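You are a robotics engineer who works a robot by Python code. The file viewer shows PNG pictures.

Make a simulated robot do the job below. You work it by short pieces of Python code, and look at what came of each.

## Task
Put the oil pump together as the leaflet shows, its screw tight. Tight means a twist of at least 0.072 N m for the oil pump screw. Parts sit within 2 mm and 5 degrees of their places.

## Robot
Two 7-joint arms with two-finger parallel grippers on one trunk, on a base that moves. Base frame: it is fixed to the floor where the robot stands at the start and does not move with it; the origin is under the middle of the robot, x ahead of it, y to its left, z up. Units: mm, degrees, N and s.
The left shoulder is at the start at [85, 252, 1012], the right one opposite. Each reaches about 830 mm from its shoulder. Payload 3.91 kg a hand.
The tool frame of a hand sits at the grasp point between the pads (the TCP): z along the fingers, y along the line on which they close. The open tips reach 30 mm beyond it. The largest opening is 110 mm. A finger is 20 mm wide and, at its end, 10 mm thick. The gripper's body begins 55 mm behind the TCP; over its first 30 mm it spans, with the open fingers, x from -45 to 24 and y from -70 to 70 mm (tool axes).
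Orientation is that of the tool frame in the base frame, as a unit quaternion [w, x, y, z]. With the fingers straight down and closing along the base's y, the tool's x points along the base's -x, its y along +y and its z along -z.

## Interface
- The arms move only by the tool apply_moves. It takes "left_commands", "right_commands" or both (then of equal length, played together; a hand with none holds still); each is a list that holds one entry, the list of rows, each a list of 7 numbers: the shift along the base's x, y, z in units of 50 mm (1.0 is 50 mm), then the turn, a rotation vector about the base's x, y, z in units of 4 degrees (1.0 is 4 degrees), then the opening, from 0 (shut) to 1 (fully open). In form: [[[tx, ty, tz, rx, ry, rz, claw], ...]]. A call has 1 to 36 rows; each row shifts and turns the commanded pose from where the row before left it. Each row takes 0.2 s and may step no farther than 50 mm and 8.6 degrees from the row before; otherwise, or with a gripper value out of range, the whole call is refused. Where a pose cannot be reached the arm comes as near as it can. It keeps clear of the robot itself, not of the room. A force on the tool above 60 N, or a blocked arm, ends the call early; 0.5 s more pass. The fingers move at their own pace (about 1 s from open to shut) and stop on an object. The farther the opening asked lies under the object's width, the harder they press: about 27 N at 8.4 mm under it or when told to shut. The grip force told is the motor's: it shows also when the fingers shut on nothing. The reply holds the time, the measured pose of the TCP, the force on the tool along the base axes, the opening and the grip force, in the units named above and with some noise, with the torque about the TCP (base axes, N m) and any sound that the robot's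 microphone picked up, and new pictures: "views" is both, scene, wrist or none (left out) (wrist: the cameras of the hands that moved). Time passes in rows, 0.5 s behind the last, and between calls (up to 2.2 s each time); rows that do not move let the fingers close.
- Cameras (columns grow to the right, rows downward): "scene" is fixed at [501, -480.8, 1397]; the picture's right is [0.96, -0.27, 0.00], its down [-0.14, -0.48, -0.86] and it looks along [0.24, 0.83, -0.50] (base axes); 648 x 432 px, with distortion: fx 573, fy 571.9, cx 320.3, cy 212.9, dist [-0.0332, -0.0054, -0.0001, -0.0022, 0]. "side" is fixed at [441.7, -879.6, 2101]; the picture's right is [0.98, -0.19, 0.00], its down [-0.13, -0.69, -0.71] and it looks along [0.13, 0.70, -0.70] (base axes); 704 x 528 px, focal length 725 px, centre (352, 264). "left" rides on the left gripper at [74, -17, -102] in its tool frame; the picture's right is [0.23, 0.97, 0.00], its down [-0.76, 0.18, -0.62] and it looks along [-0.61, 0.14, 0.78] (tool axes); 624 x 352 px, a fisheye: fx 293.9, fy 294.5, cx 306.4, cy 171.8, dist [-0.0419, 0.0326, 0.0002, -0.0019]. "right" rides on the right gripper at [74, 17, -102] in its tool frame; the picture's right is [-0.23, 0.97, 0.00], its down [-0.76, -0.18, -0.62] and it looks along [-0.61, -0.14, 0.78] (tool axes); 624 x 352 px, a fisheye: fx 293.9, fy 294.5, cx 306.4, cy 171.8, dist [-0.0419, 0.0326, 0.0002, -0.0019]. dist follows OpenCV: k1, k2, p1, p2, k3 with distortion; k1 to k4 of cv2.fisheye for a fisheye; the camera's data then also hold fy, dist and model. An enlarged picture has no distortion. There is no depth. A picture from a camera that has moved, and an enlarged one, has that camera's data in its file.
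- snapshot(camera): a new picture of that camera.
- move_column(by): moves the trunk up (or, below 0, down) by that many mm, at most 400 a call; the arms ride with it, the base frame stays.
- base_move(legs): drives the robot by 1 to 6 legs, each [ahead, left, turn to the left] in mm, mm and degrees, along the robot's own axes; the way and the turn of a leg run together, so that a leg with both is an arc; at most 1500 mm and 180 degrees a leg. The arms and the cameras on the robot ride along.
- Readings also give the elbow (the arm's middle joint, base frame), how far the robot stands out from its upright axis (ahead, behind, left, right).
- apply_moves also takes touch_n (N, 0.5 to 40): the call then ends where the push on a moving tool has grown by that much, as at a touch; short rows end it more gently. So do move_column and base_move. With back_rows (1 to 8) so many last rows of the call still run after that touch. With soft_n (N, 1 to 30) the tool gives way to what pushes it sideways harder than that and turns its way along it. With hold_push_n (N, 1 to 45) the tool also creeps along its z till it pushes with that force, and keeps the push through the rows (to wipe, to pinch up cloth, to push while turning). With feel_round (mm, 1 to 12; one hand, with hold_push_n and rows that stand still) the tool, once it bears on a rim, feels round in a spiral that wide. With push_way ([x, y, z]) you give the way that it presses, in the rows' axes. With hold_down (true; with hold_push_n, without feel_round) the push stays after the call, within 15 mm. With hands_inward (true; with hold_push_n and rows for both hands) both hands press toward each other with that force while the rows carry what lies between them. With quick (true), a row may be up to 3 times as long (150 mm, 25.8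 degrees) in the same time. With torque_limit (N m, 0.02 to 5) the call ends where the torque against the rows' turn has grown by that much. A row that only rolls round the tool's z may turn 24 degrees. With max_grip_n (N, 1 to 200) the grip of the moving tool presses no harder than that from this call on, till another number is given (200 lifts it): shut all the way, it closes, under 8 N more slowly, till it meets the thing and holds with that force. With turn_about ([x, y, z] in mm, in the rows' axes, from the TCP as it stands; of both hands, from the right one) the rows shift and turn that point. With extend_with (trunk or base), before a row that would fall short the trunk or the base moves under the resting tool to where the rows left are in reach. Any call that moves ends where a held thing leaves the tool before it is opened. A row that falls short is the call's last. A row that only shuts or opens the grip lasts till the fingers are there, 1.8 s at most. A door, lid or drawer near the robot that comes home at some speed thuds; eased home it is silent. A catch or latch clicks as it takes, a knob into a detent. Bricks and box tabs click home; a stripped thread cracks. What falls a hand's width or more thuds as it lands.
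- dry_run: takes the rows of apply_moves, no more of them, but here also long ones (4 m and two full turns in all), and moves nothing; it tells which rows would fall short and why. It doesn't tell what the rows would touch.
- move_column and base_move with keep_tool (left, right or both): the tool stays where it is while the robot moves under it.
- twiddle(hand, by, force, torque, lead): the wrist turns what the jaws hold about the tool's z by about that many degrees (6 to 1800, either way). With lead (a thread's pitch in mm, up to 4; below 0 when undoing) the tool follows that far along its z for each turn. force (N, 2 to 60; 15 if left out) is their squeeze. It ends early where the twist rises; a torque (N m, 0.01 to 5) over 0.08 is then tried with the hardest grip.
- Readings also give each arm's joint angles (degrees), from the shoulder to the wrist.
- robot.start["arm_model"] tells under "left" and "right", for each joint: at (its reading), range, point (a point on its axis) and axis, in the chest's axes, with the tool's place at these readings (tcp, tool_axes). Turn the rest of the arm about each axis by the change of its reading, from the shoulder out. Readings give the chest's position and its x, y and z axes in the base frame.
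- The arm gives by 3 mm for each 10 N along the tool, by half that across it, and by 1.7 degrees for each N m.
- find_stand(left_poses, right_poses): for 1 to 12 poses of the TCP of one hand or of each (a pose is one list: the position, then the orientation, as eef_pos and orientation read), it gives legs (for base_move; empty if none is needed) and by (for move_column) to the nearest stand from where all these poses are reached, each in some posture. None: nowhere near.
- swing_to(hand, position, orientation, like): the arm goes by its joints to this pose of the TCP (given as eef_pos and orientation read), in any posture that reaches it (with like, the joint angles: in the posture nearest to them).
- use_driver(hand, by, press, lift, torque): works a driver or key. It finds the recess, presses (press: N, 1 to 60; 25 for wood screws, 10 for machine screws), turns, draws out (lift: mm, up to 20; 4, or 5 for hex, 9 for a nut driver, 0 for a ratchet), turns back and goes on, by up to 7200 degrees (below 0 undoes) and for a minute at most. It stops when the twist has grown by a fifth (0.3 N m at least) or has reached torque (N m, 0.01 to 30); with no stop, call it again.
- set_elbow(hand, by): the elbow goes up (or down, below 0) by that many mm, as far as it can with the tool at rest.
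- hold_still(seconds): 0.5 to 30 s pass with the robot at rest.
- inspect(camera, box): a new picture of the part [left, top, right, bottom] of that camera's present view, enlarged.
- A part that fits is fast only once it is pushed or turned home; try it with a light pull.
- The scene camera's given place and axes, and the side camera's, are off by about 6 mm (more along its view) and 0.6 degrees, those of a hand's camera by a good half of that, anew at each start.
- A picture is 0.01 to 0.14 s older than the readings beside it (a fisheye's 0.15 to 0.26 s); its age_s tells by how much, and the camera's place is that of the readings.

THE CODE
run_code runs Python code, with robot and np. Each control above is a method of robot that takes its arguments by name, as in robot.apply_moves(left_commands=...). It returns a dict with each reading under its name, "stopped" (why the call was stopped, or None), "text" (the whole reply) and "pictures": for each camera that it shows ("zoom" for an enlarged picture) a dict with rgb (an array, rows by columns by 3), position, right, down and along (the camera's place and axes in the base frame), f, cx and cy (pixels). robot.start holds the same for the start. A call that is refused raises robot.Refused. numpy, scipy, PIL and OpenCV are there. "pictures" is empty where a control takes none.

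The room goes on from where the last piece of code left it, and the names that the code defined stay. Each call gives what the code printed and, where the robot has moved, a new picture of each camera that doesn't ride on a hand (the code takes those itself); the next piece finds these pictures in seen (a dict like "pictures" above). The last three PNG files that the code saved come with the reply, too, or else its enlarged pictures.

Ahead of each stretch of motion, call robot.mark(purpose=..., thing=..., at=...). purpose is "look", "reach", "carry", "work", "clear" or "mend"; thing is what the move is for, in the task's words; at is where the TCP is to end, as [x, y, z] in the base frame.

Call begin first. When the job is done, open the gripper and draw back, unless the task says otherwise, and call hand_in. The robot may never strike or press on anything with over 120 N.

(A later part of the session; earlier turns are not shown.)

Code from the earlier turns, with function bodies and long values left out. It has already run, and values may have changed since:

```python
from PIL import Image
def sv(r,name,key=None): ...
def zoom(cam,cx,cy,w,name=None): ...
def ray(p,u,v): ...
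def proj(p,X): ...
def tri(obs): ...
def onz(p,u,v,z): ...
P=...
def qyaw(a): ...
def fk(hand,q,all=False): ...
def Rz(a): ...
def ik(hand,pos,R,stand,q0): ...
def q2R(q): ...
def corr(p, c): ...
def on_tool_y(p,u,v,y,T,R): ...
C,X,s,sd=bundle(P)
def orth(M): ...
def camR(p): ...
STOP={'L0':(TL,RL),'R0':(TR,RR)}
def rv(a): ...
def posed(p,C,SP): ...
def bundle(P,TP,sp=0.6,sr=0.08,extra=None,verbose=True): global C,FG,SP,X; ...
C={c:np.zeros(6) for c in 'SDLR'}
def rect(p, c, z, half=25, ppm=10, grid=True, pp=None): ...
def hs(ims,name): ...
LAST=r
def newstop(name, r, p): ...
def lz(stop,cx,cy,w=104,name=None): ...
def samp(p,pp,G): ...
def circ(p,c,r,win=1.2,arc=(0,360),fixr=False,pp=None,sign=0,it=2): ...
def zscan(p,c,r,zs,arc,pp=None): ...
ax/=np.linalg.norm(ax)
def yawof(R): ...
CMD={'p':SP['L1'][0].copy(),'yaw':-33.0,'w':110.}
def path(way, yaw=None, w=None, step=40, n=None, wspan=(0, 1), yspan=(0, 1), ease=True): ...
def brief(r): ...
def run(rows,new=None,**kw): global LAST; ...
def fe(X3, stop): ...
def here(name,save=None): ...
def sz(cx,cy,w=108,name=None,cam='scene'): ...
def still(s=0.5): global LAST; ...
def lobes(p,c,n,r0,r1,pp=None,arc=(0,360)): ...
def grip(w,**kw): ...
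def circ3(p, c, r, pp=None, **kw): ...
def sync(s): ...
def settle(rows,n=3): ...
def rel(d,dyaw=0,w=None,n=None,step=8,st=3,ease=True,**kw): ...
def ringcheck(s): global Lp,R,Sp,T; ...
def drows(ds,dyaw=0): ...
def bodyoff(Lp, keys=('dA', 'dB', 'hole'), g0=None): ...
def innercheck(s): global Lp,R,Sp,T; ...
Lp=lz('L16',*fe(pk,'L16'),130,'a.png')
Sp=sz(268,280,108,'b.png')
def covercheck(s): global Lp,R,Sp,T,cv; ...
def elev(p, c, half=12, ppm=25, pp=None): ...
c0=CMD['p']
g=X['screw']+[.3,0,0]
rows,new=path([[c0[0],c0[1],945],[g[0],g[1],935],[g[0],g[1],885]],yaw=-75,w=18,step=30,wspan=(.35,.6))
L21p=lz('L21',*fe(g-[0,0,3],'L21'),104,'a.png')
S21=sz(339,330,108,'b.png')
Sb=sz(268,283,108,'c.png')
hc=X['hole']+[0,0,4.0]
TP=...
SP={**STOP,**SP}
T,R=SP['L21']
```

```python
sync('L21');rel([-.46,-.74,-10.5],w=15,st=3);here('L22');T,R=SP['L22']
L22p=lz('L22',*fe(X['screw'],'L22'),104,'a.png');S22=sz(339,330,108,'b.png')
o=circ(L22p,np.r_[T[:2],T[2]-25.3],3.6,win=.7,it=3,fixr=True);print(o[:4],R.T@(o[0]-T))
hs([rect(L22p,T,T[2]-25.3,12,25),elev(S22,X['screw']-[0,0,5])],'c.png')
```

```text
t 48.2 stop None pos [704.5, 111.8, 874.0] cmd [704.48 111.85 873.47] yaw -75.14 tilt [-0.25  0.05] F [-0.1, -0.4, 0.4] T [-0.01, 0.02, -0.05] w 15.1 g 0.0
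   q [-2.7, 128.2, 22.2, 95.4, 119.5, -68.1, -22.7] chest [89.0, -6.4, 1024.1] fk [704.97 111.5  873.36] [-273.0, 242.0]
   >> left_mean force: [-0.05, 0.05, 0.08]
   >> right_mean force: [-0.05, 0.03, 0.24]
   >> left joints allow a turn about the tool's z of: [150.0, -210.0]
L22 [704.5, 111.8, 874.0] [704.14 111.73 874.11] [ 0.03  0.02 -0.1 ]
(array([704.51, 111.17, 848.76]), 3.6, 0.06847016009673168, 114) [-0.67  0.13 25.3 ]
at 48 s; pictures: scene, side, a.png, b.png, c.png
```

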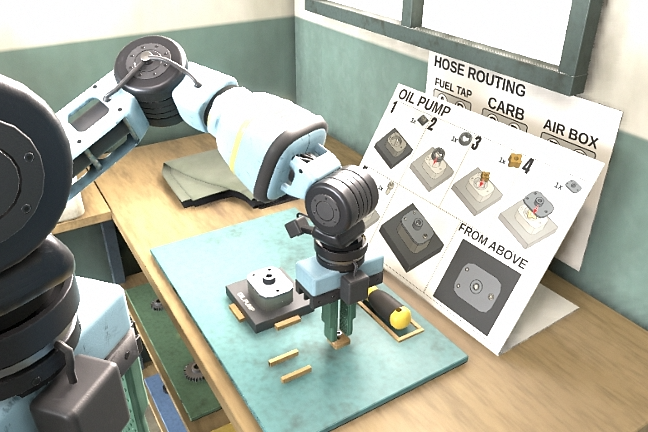

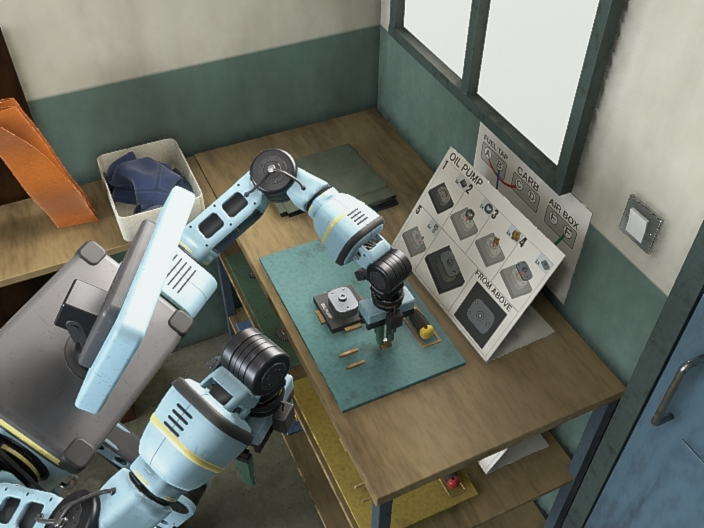

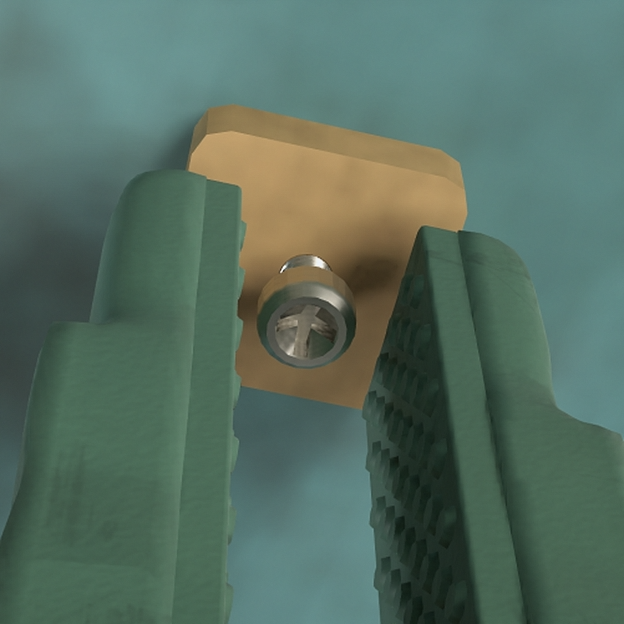

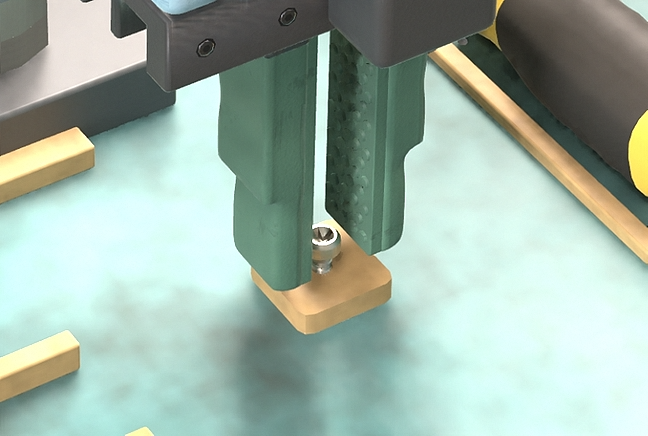

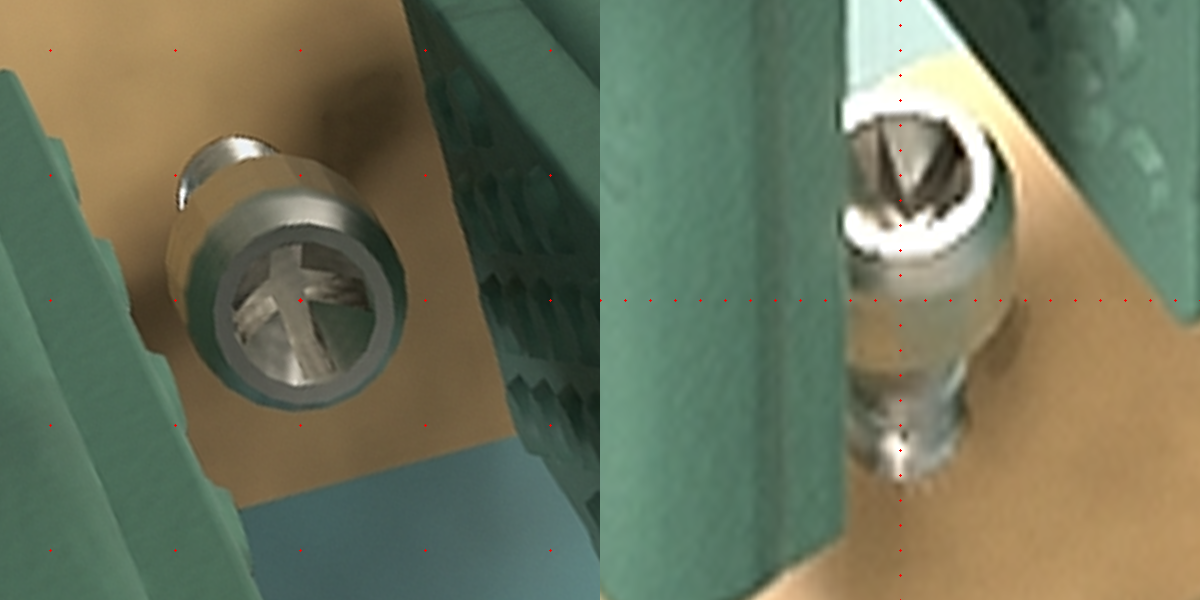

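```python
sync('L22')
run([[.3/50,-.75/50,-.6/50,0,0,0,15/110],[0,0,0,0,0,0,0],[0,0,0,0,0,0,0]],{'w':0,'p':CMD['p']+[.3,-.75,-.6]},max_grip_n=18)
here('L23');T,R=SP['L23']
L23p=lz('L23',*fe(X['screw'],'L23'),104,'a.png');S23=sz(339,330,108,'b.png')
o=circ(L23p,np.r_[T[:2],T[2]-25.3],3.6,win=.7,it=3);print(o[:4],R.T@(o[0]-T))
hs([rect(L23p,T,T[2]-25.3,12,25),elev(S23,X['screw']-[0,0,5])],'c.png')
```

```text
t 49.2 stop None pos [704.4, 110.8, 873.7] cmd [704.62 111.01 873.46] yaw -75.14 tilt [-0.25  0.05] F [-0.1, -0.9, 0.8] T [0.04, 0.0, -0.01] w 8.3 g 20.2
   q [-3.0, 128.3, 22.4, 95.2, 119.6, -68.0, -22.7] chest [89.0, -6.4, 1024.1] fk [705.57 110.33 872.81] [-273.0, 242.0]
   >> left_mean force: [-0.21, -0.16, -0.01]
   >> right_mean force: [0.0, 0.16, 0.09]
   >> left joints allow a turn about the tool's z of: [150.0, -210.0]
L23 [704.4, 110.8, 873.7] [704.94 109.46 873.69] [ 0.01 -0.   -0.13]
(array([704.46, 110.42, 848.4 ]), np.float64(3.73527246588034), 0.06945997595825526, 102) [ 0.29 -0.03 25.3 ]
at 49 s; pictures: scene, side, a.png, b.png, c.png
```

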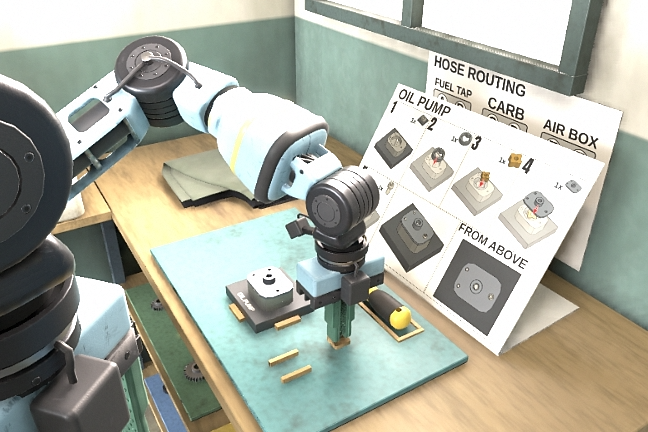

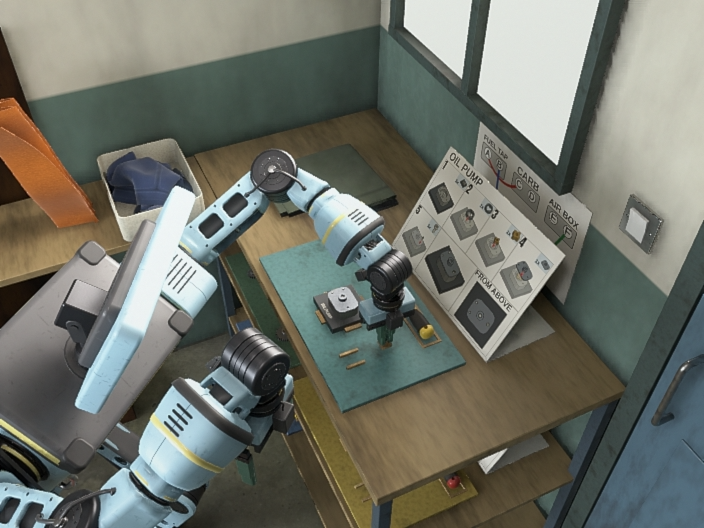

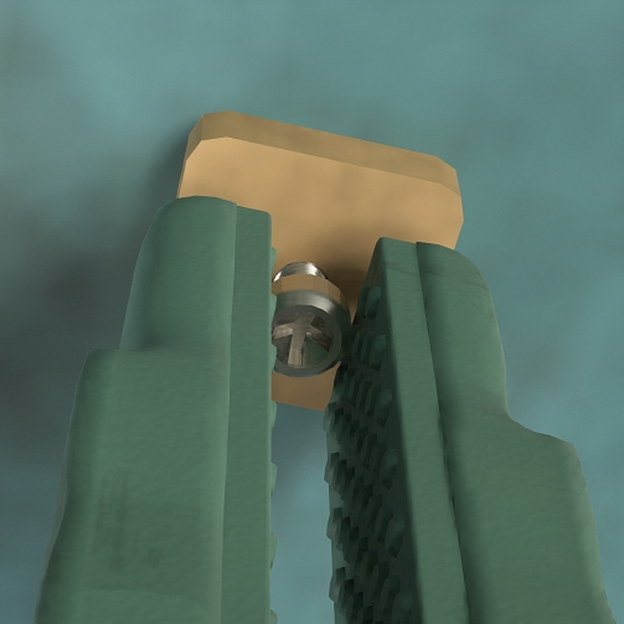

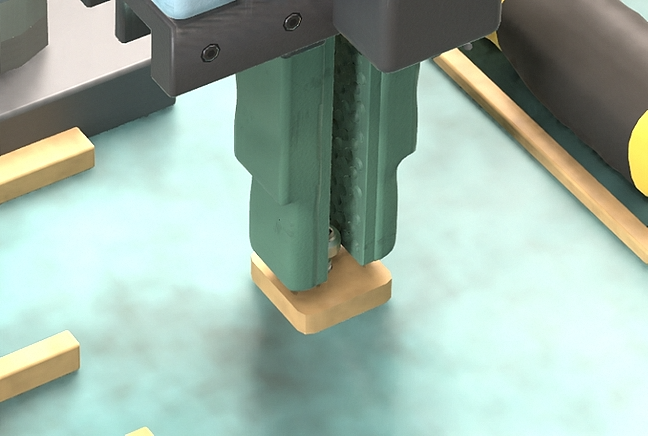

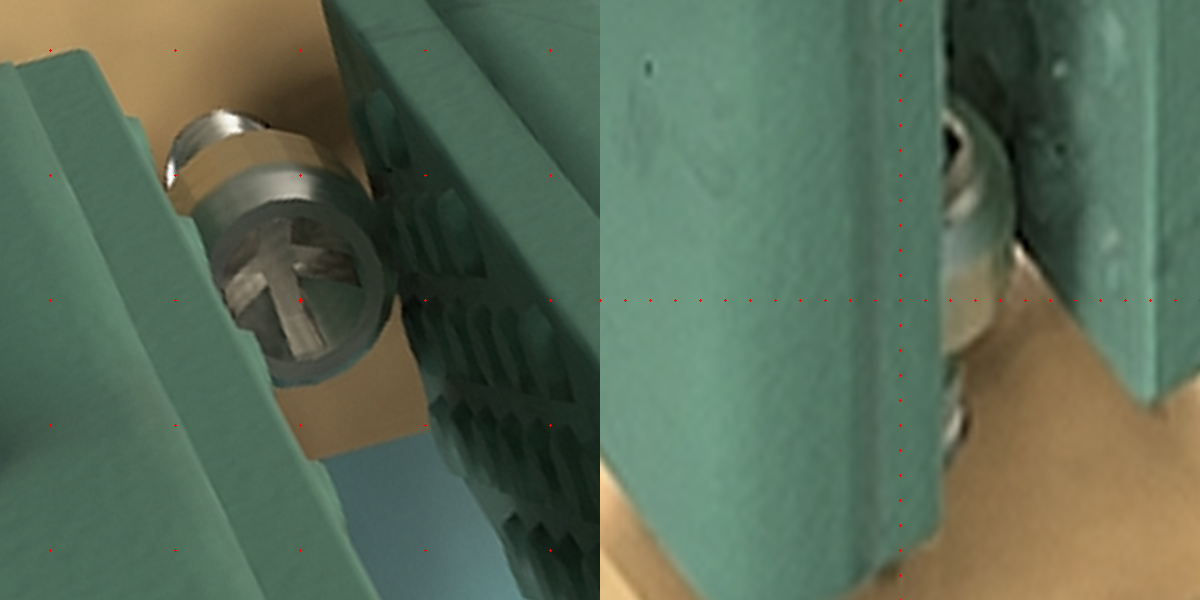

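```python
sync('L23');c0=CMD['p'];hc=X['hole']+[0,-.3,4.0]
robot.mark(purpose='carry',thing='oil pump screw',at=[float(hc[0]),float(hc[1]),913.])
rows,new=path([[c0[0],c0[1],948],[hc[0]+2,hc[1]-3,948],[hc[0],hc[1],925]],yaw=-68,step=24,yspan=(.3,.9))
print((np.cumsum(np.array(rows)[:,:3],0)*50+c0).T.round(0))
run(settle(rows,4),new);here('L24');T,R=SP['L24']
L24p=lz('L24',*fe(hc+[0,0,10],'L24'),104,'a.png');S24=sz(274,285,108,'b.png')
o=circ(L24p,np.r_[T[:2],T[2]-25.3],3.7,win=.7,it=3);print(o[:4],R.T@(o[0]-T))
print('hole',circ(L24p,hc,2.8,win=1.4,it=3)[:4],circ(S24,hc,2.75)[:4],T)
hs([elev(L24p,T-[0,0,38],16,20),elev(S24,np.r_[hc[:2],T[2]-38],16,20)],'c.png')
```

```text
[[705. 705. 705. 704. 697. 684. 670. 657. 645. 638. 636. 636.]
 [110. 110. 110. 111. 120. 135. 153. 169. 183. 193. 195. 195.]
 [877. 887. 902. 920. 938. 946. 948. 947. 945. 938. 928. 925.]]
t 52.5 stop None pos [635.8, 195.6, 925.6] cmd [635.7  195.46 925.  ] yaw -67.82 tilt [-0.22 -0.13] F [-0.7, 0.8, -0.5] T [0.0, 0.0, 0.01] w 8.2 g 20.8
   q [31.7, 114.0, 4.0, 111.7, 112.7, -81.7, -13.3] chest [89.0, -6.4, 1024.2] fk [636.43 195.28 924.76] [-273.0, 242.0]
   >> left_mean force: [0.2, 0.29, -0.26]
   >> right_mean force: [-0.04, 0.14, 0.31]
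   >> left joints allow a turn about the tool's z of: [160.0, -210.0]
L24 [635.8, 195.6, 925.6] [634.71 196.6  925.52] [-0.02 -0.1  -0.03]
(array([635.64, 196.75, 900.26]), np.float64(3.4862112367947953), 0.16682650476070515, 93) [ 0.45  0.73 25.3 ]
hole (array([635.21, 195.2 , 876.76]), np.float64(2.5417183772859686), 0.09804802350974251, 97) (array([635.78, 195.27, 876.76]), np.float64(2.774909342407714), 0.03904977960001199, 120) [635.25 196.1  925.56]
at 53 s; pictures: scene, side, a.png, b.png, c.png
```

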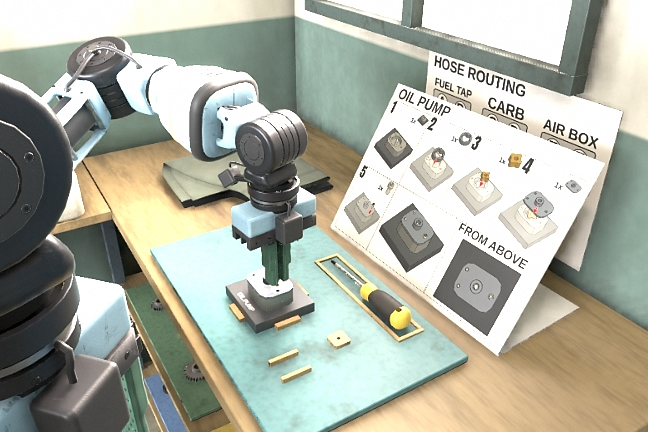

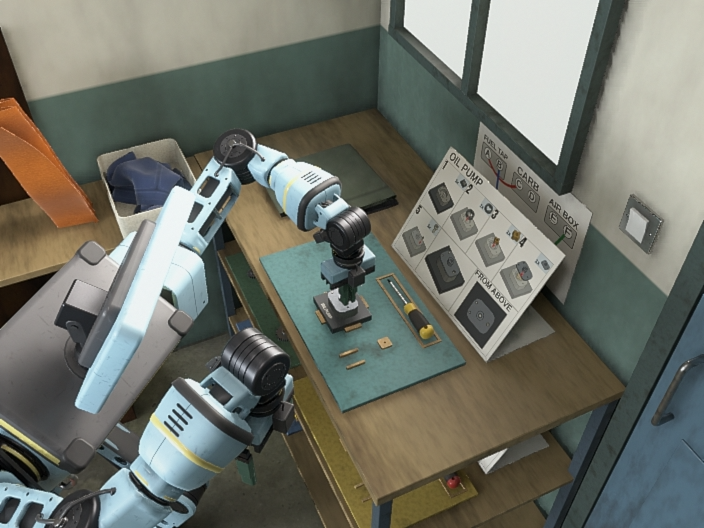

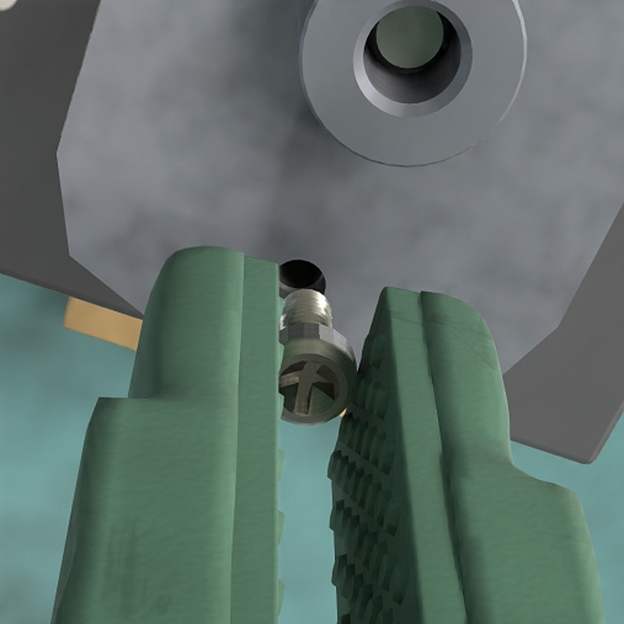

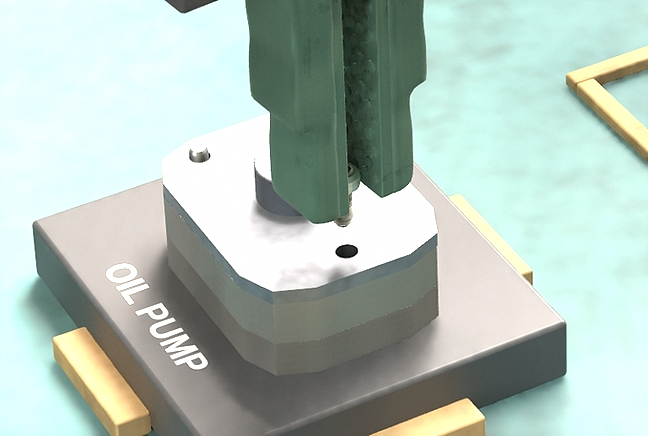

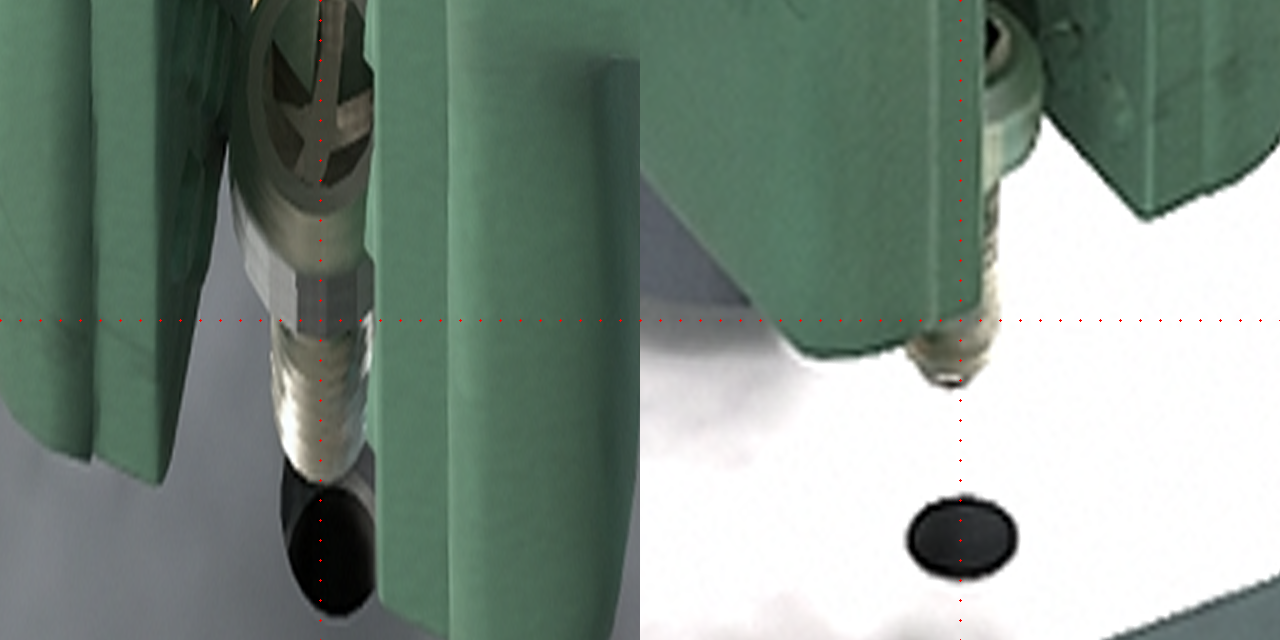

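```python
for arc in ((10,190),(0,360)): print(circ(L24p,[635.2,195.0,hc[2]],2.85,win=.6,it=3,fixr=True,arc=arc)[:4])
bc=np.r_[X['shaft'][:2],hc[2]+10]
o=circ(L24p,bc,10,win=1,it=3);print(o[:4],o[0]-ax*28.55)
o=circ(L24p,bc,5.3,win=.6,it=3);print(o[:4],o[0]-ax*28.55)
hs([rect(L24p,T,hc[2],12,25),rect(L24p,T,T[2]-25.3,12,25)],'a.png')
```

```text
(array([635.11, 194.84, 876.76]), 2.85, 0.0011169201085379221, 118)
(array([635.11, 194.84, 876.76]), 2.85, 0.01835570418155008, 70)
(array([627.75, 222.32, 886.76]), np.float64(9.696236490059123), 0.023334920992459374, 71) [635.18 194.76 886.76]
(array([628.09, 222.67, 886.76]), np.float64(4.805983993804077), 0.06328689277511668, 93) [635.52 195.11 886.76]
at 53 s; pictures: a.png
```

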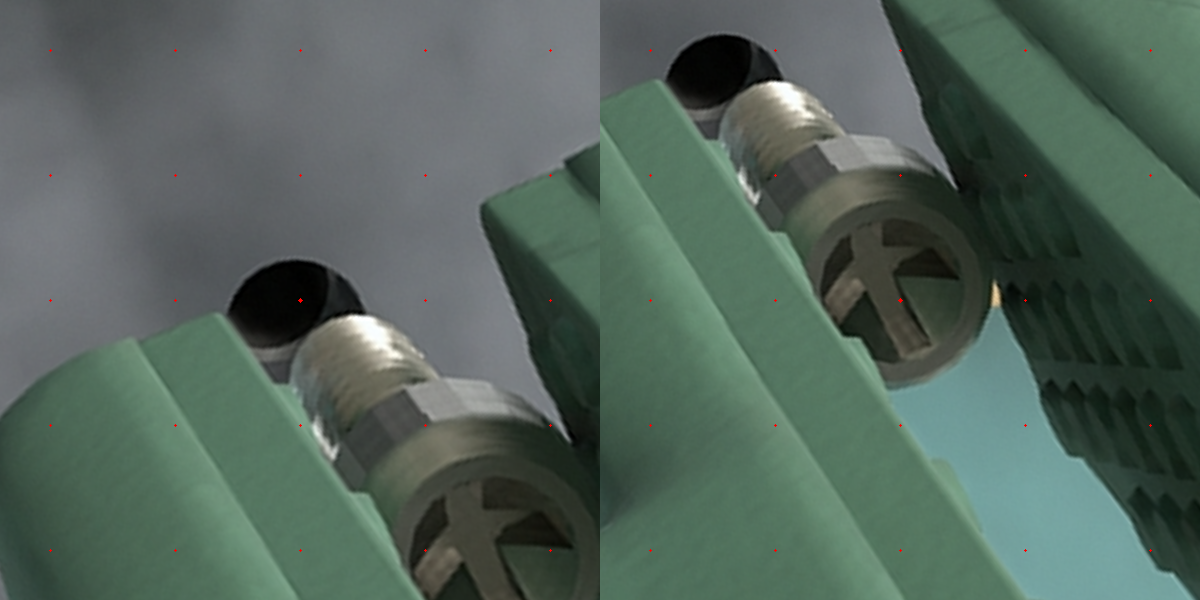

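```python
sync('L24')
rows,new=drows([[.1,-1.0,-2.0],[.05,-.3,-2]]+[[0,0,-1.2]]*12)
run(settle(rows),new,touch_n=3.5)
def screwcheck(s,zt=25.3):
    global Lp,Sp,T,R
    here(s);T,R=SP[s]
    Lp=lz(s,*fe(hc+[0,0,8]+ax*5,s),104,'a.png');Sp=sz(274,285,108,'b.png')
    try:
        o=circ(Lp,bc,9.7,win=1.2,it=3);print('hole by boss - TCP',o[0]-ax*28.55-T,o[1:4])
    except Exception as e: print(e)
    hs([rect(Lp,T,T[2]-zt,16,20),elev(Sp,hc+[0,0,6],16,20)],'c.png')
screwcheck('L25')
```

```text
t 55.5 stop stopped in row 13 (left hand): the force on the tool changed by as much as was asked; the commanded pose now lies on the row's line, as far along as the tool got pos [635.9, 195.5, 909.6] cmd [635.4  194.8  907.16] yaw -67.82 tilt [-0.22 -0.13] F [0.5, -0.7, 0.1] T [-0.03, 0.04, -0.02] w 8.2 g 19.8
   q [30.2, 113.2, 3.5, 112.5, 111.1, -79.9, -12.5] chest [89.0, -6.4, 1024.1] fk [636.63 194.01 908.68] [-273.0, 242.0]
   >> left joints allow a turn about the tool's z of: [160.0, -200.0]
   >> stopped in row 13 (left hand): the force on the tool changed by as much as was asked; the commanded pose now lies on the row's line, as far along as the tool got
L25 [635.9, 195.5, 909.6] [635.9  194.48 909.13] [-0.06 -0.03  0.09]
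hole by boss - TCP [ -0.42   0.43 -22.6 ] (np.float64(9.6529481240987), 0.021062706074475912, 79)
at 56 s; pictures: scene, side, a.png, b.png, c.png
```

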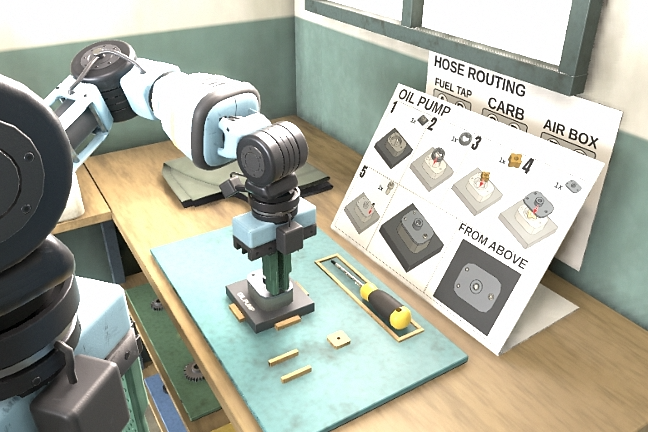

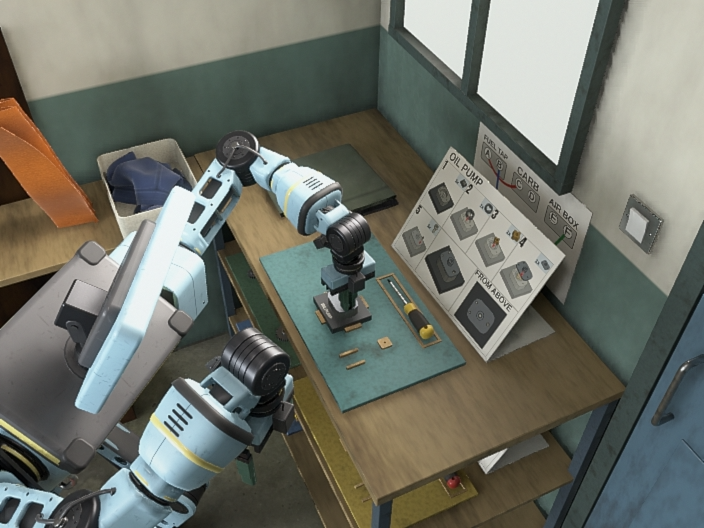

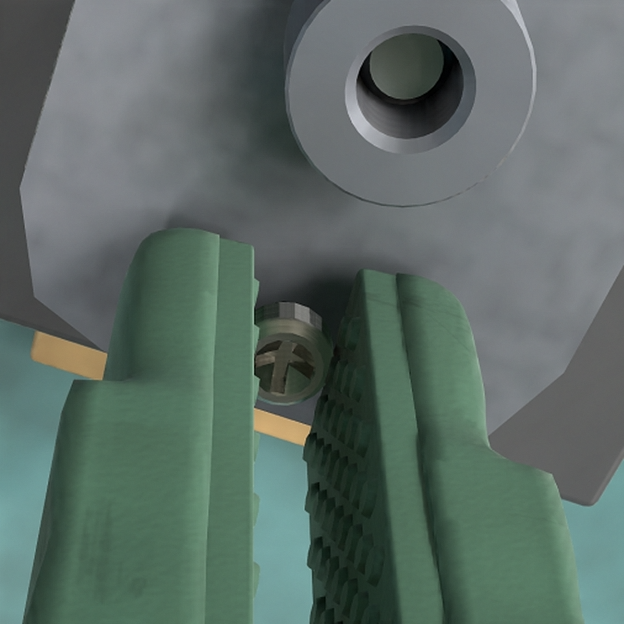

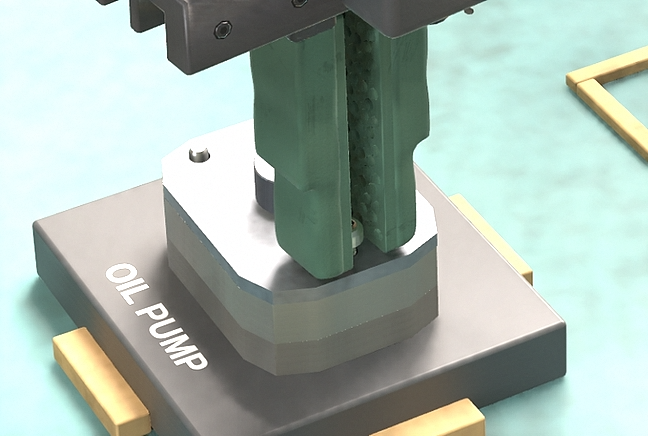

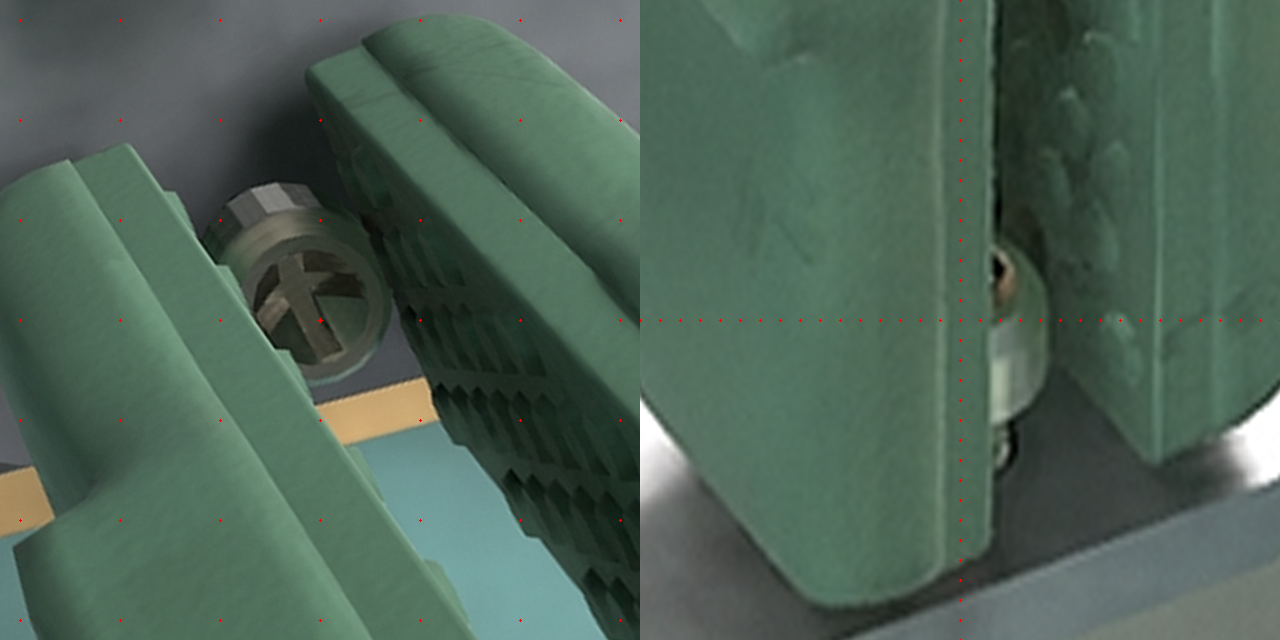

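```python
sync('L25')
robot.mark(purpose='work',thing='oil pump screw',at=[635.7,195.3,907.8])
rows=[[-.2/50,.2/50,-.6/50,0,0,-7/4,0]]+[[0,0,-.06/50,0,0,-8.5/4,0]]*5
run(settle(rows,3),{'p':CMD['p']+[-.2,.2,-.9],'yaw':CMD['yaw']-49.5},torque_limit=0.08)
screwcheck('L26')
```

```text
t 57.4 stop None pos [634.2, 194.1, 909.8] cmd [635.7  195.19 908.46] yaw -117.74 tilt [-0.02  0.26] F [0.2, 0.6, 3.3] T [0.01, 0.02, -0.01] w 8.2 g 21.1
   q [28.6, 108.1, 8.9, 112.7, 107.4, -85.2, -60.2] chest [88.9, -6.4, 1024.2] fk [635.96 193.9  908.89] [-273.0, 242.0]
   >> left_mean force: [-0.11, 0.67, 2.91]
   >> right_mean force: [-0.28, -0.14, 0.05]
   >> left joints allow a turn about the tool's z of: [110.0, -250.0]
L26 [634.2, 194.1, 909.8] [634.07 194.56 909.34] [ 0.07 -0.08 -0.12]
hole by boss - TCP [  0.68   0.7  -22.81] (np.float64(9.899579741441007), 0.10258030549761887, 90)
at 57 s; pictures: scene, side, a.png, b.png, c.png
```

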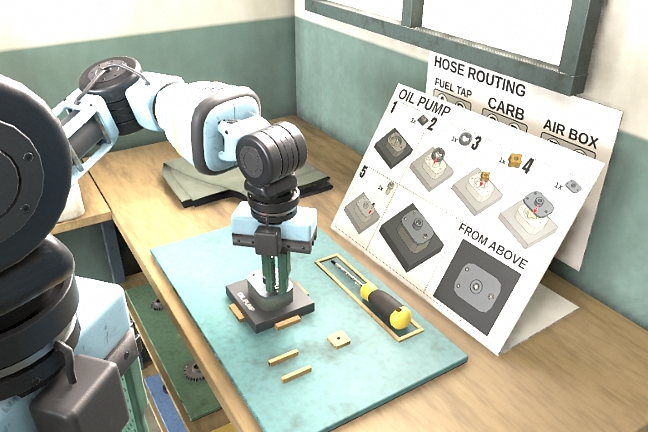

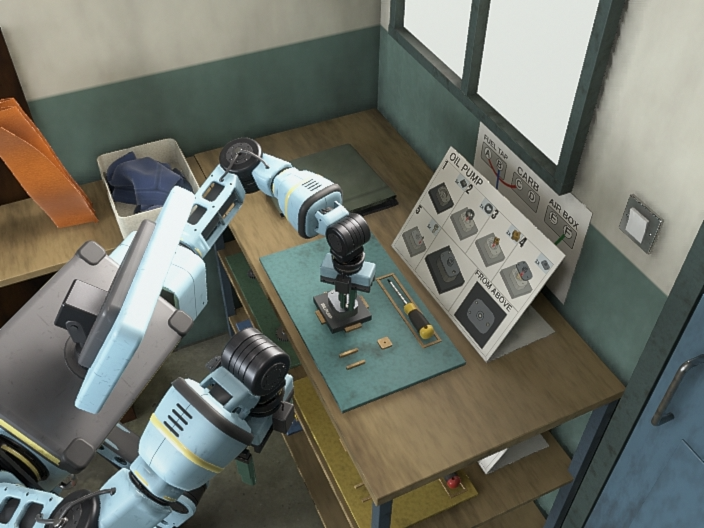

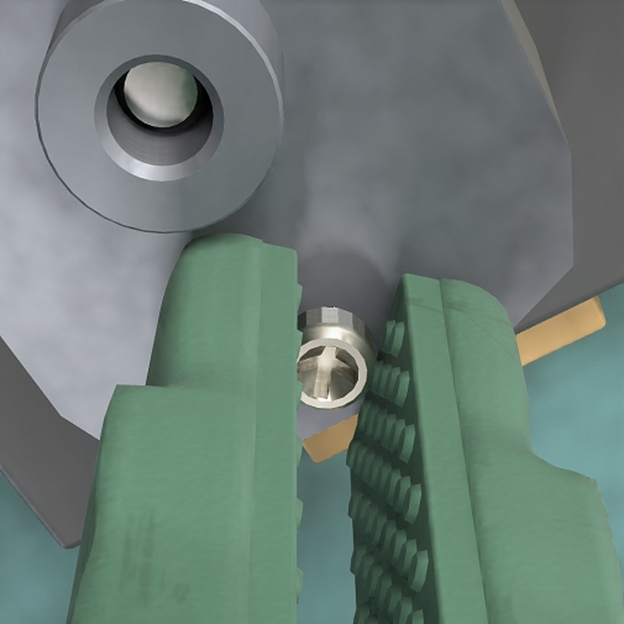

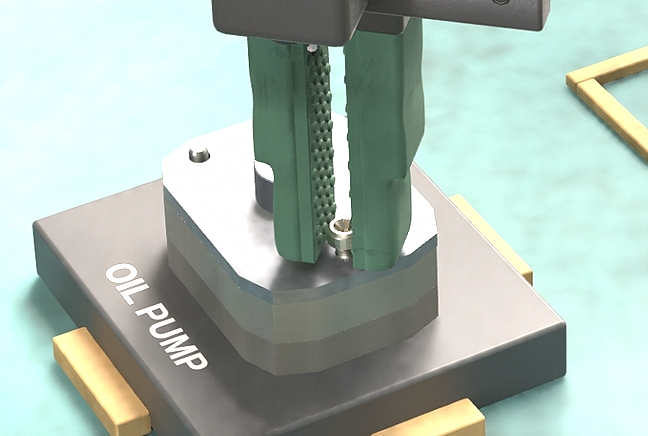

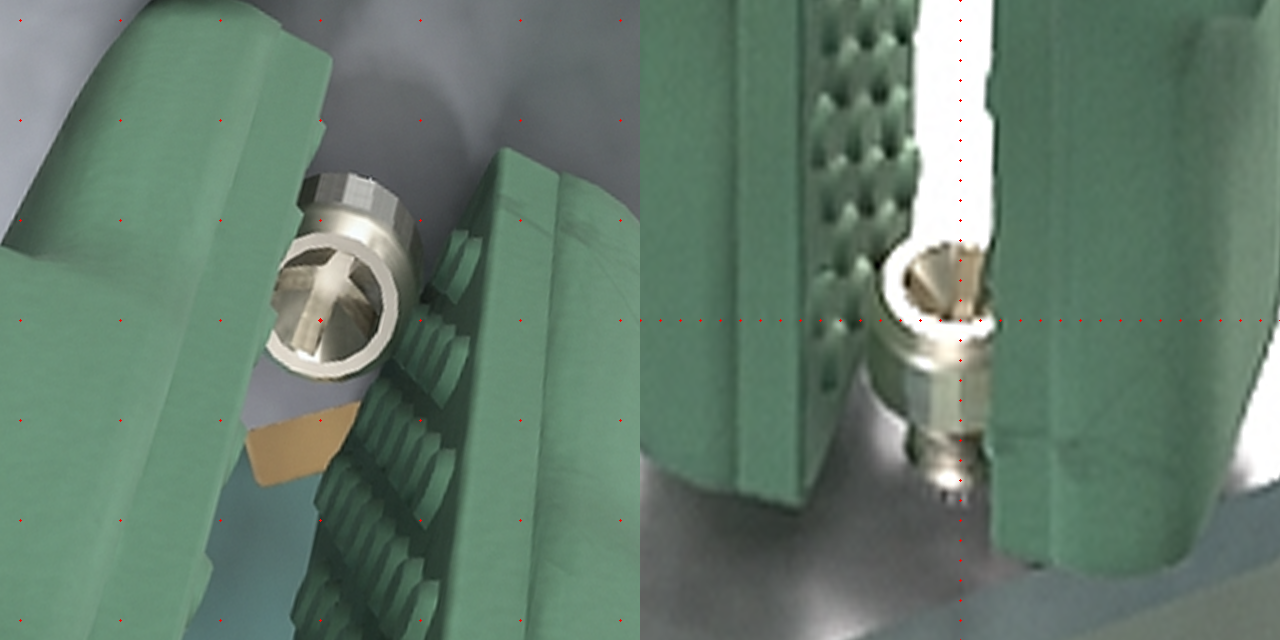

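```python
STK=[]
def headz(Sp):
    return elev(Sp,hc+[0,0,5],8,20)
STK.append(headz(Sp))
def stroke(up,down,F=12,ang=86,tl=0.06,dxy=(0,0),quiet=False):
    global LAST
    o=14/110;a=(ang-8)/4/4
    rows=[[0,0,0,0,0,0,o],[dxy[0]/50,dxy[1]/50,up/50,0,0,2,o]]+[[0,0,0,0,0,a,o]]*4+[[0,0,0,0,0,0,o],[0,0,0,0,0,0,0]]
    r=robot.apply_moves(left_commands=[rows],max_grip_n=F);LAST=r
    if r['stopped']: brief(r);return r
    y0=yawof(q2R(r['left_orientation']));w0=r['left_width'];f0=r['left_wrist_force']
    rows=[[0,0,-down/50,0,0,-2,0]]+[[0,0,0,0,0,-a,0]]*4+[[0,0,0,0,0,0,0]]*2
    r=robot.apply_moves(left_commands=[rows],torque_limit=tl);LAST=r
    print('yaw %.1f -> %.1f'%(y0,yawof(q2R(r['left_orientation']))),'w',w0,r['left_width'],'g',r['left_grasp_force'],'F0',f0,'F',r.get('left_mean force',r['left_wrist_force']),'T',r['left_ft_torque'],'pos',r['left_eef_pos'],r['stopped'],[l for l in r['text'].split('\n') if 'sound' in l or 'hear' in l])
    STK.append(headz(sz(274,285,108)));return r
for i in range(2):
    r=stroke(.5,.6,dxy=(.3,.1) if i==0 else (0,0))
    if r['stopped']: break
screwcheck('L27');hs(STK,'b.png')
```

```text
yaw -31.3 -> -117.9 w 8.3 8.2 g 11.0 F0 [-0.4, 0.6, 0.0] F [-4.01, -1.74, 1.74] T [-0.01, 0.12, -0.03] pos [635.9, 194.5, 908.4] None []
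yaw -31.4 -> -117.6 w 8.3 8.3 g 19.7 F0 [-0.5, -0.9, -0.1] F [-0.5, -1.42, 2.74] T [-0.1, 0.04, -0.02] pos [635.4, 195.0, 907.5] None []
L27 [635.4, 195.0, 907.5] [635.8  195.09 908.37] [-0.06 -0.01 -0.13]
hole by boss - TCP [  1.15   0.91 -21.17] (np.float64(9.71468109117819), 0.07346744307301378, 84)
at 66 s; pictures: scene, side, a.png, c.png, b.png
```

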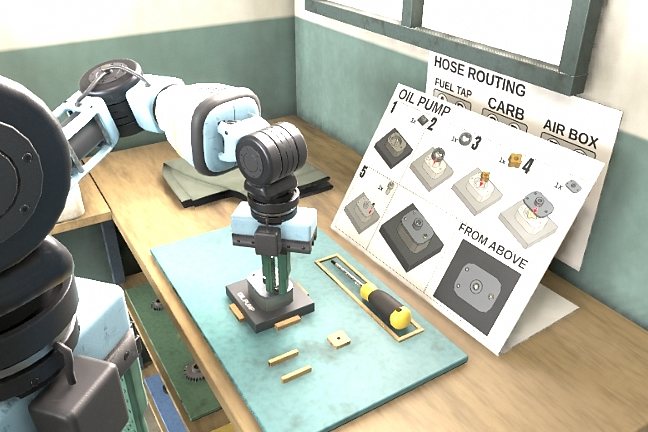

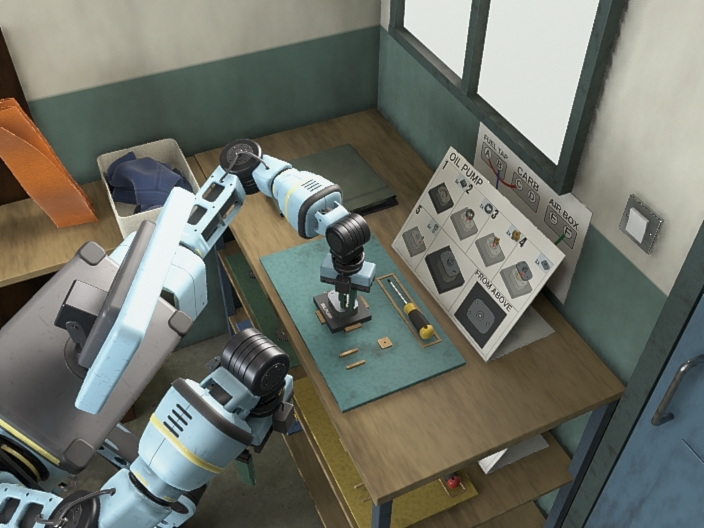

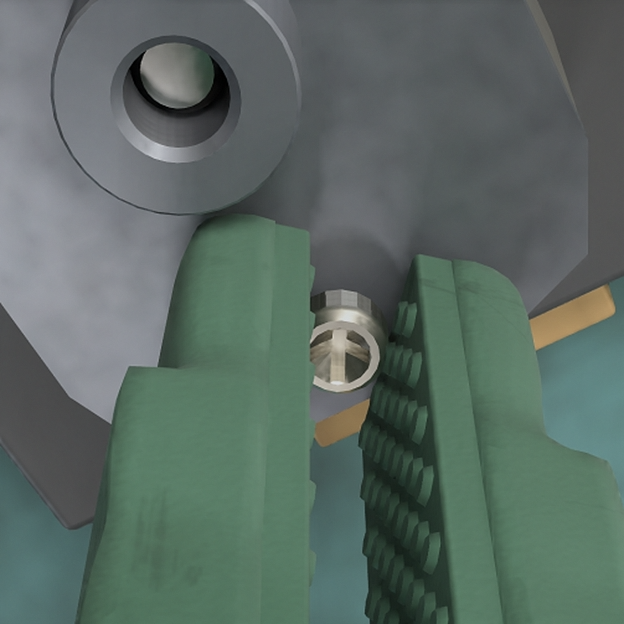

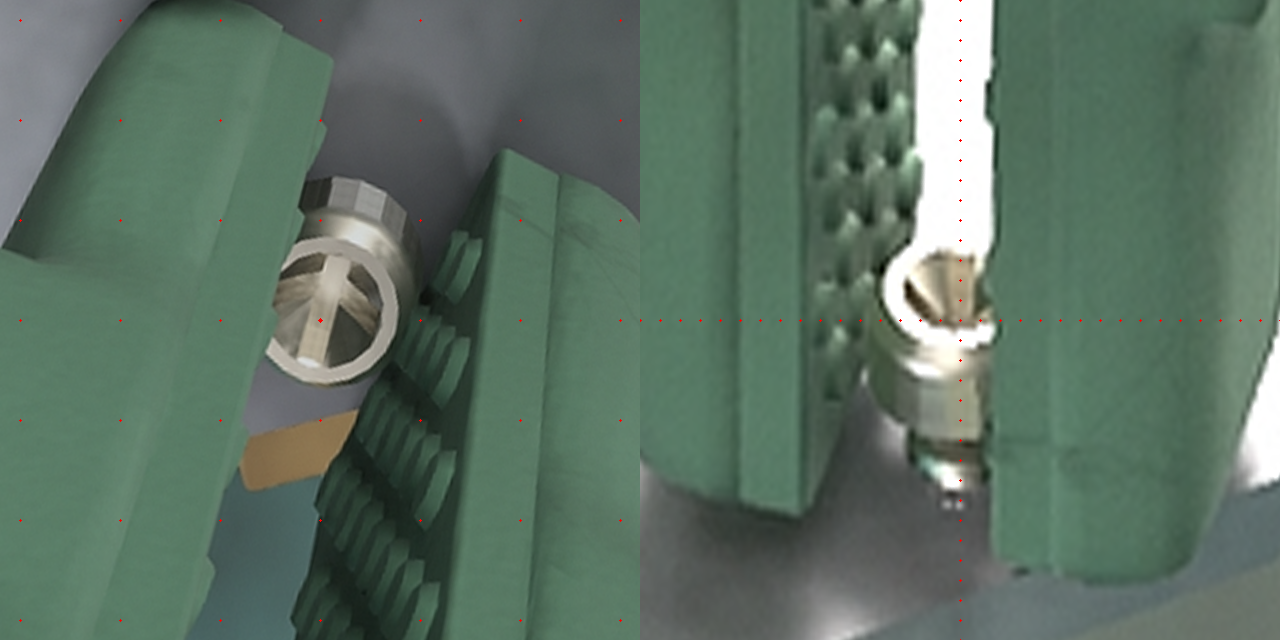

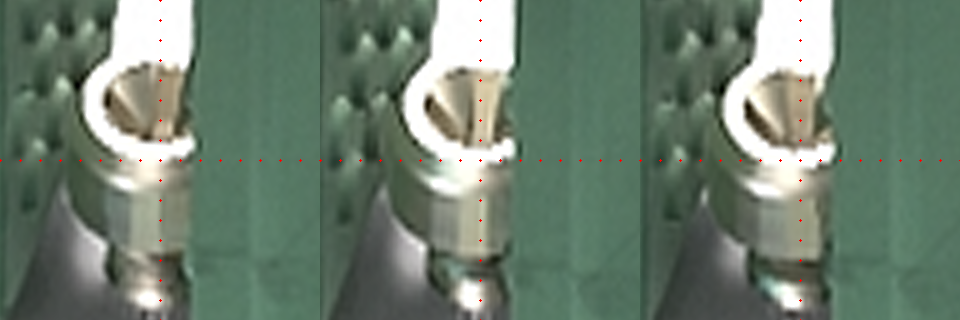

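```python
for i in range(9):
    r=stroke(.2,.24,tl=0.07)
    if r['stopped']: break
screwcheck('L28')
def sheet(L,name,n=4):
    L=L+[np.zeros_like(L[0])]*(-len(L)%n);Image.fromarray(np.vstack([np.hstack(L[i:i+n]) for i in range(0,len(L),n)])).save(name)
sheet(STK,'b.png')
```

```text
yaw -31.5 -> -117.8 w 8.6 8.1 g 19.6 F0 [-0.6, 0.1, 0.8] F [-2.36, 0.47, 0.05] T [-0.01, 0.05, 0.01] pos [636.4, 195.2, 907.3] None []
yaw -31.4 -> -117.6 w 8.2 8.3 g 11.9 F0 [-0.8, 0.6, 0.4] F [-0.52, 0.06, 0.38] T [-0.03, 0.01, -0.01] pos [636.3, 194.9, 907.0] None []
yaw -31.3 -> -117.6 w 8.4 8.2 g 10.6 F0 [1.4, 1.0, 0.2] F [-1.3, -0.38, 0.06] T [0.03, 0.1, 0.02] pos [634.4, 195.2, 907.6] None []
yaw -31.6 -> -117.9 w 8.6 8.6 g 10.7 F0 [-0.6, 0.3, -0.1] F [-1.06, -3.0, 0.11] T [-0.11, 0.03, -0.02] pos [635.0, 194.3, 907.4] None []
yaw -31.6 -> -117.9 w 8.2 8.2 g 20.0 F0 [-0.1, -0.2, 0.0] F [-1.95, -2.96, -0.09] T [-0.08, 0.13, 0.02] pos [636.4, 195.0, 907.2] None []
yaw -31.5 -> -117.5 w 8.2 8.2 g 10.8 F0 [0.6, 1.2, 0.6] F [0.33, -0.7, -0.01] T [-0.01, -0.01, 0.01] pos [636.0, 194.4, 907.4] None []
yaw -31.6 -> -117.6 w 8.3 8.3 g 9.8 F0 [-0.9, -1.0, 0.0] F [-2.88, 0.38, 0.16] T [0.04, 0.08, 0.0] pos [636.2, 194.1, 907.4] None []
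yaw -31.3 -> -117.8 w 8.3 8.3 g 10.3 F0 [0.4, -0.9, 0.2] F [-3.57, -1.82, 0.16] T [-0.08, 0.09, -0.03] pos [635.0, 194.5, 908.9] None []
yaw -31.3 -> -117.6 w 8.3 8.1 g 20.1 F0 [0.1, 0.3, -0.5] F [0.13, 0.99, 0.11] T [0.06, -0.06, 0.0] pos [635.2, 195.3, 907.6] None []
L28 [635.2, 195.3, 907.6] [634.88 196.31 908.58] [-0.02 -0.01 -0.13]
hole by boss - TCP [  0.64   0.19 -21.33] (np.float64(9.917756930731342), 0.1101278288683174, 86)
at 103 s; pictures: scene, side, a.png, c.png, b.png
```

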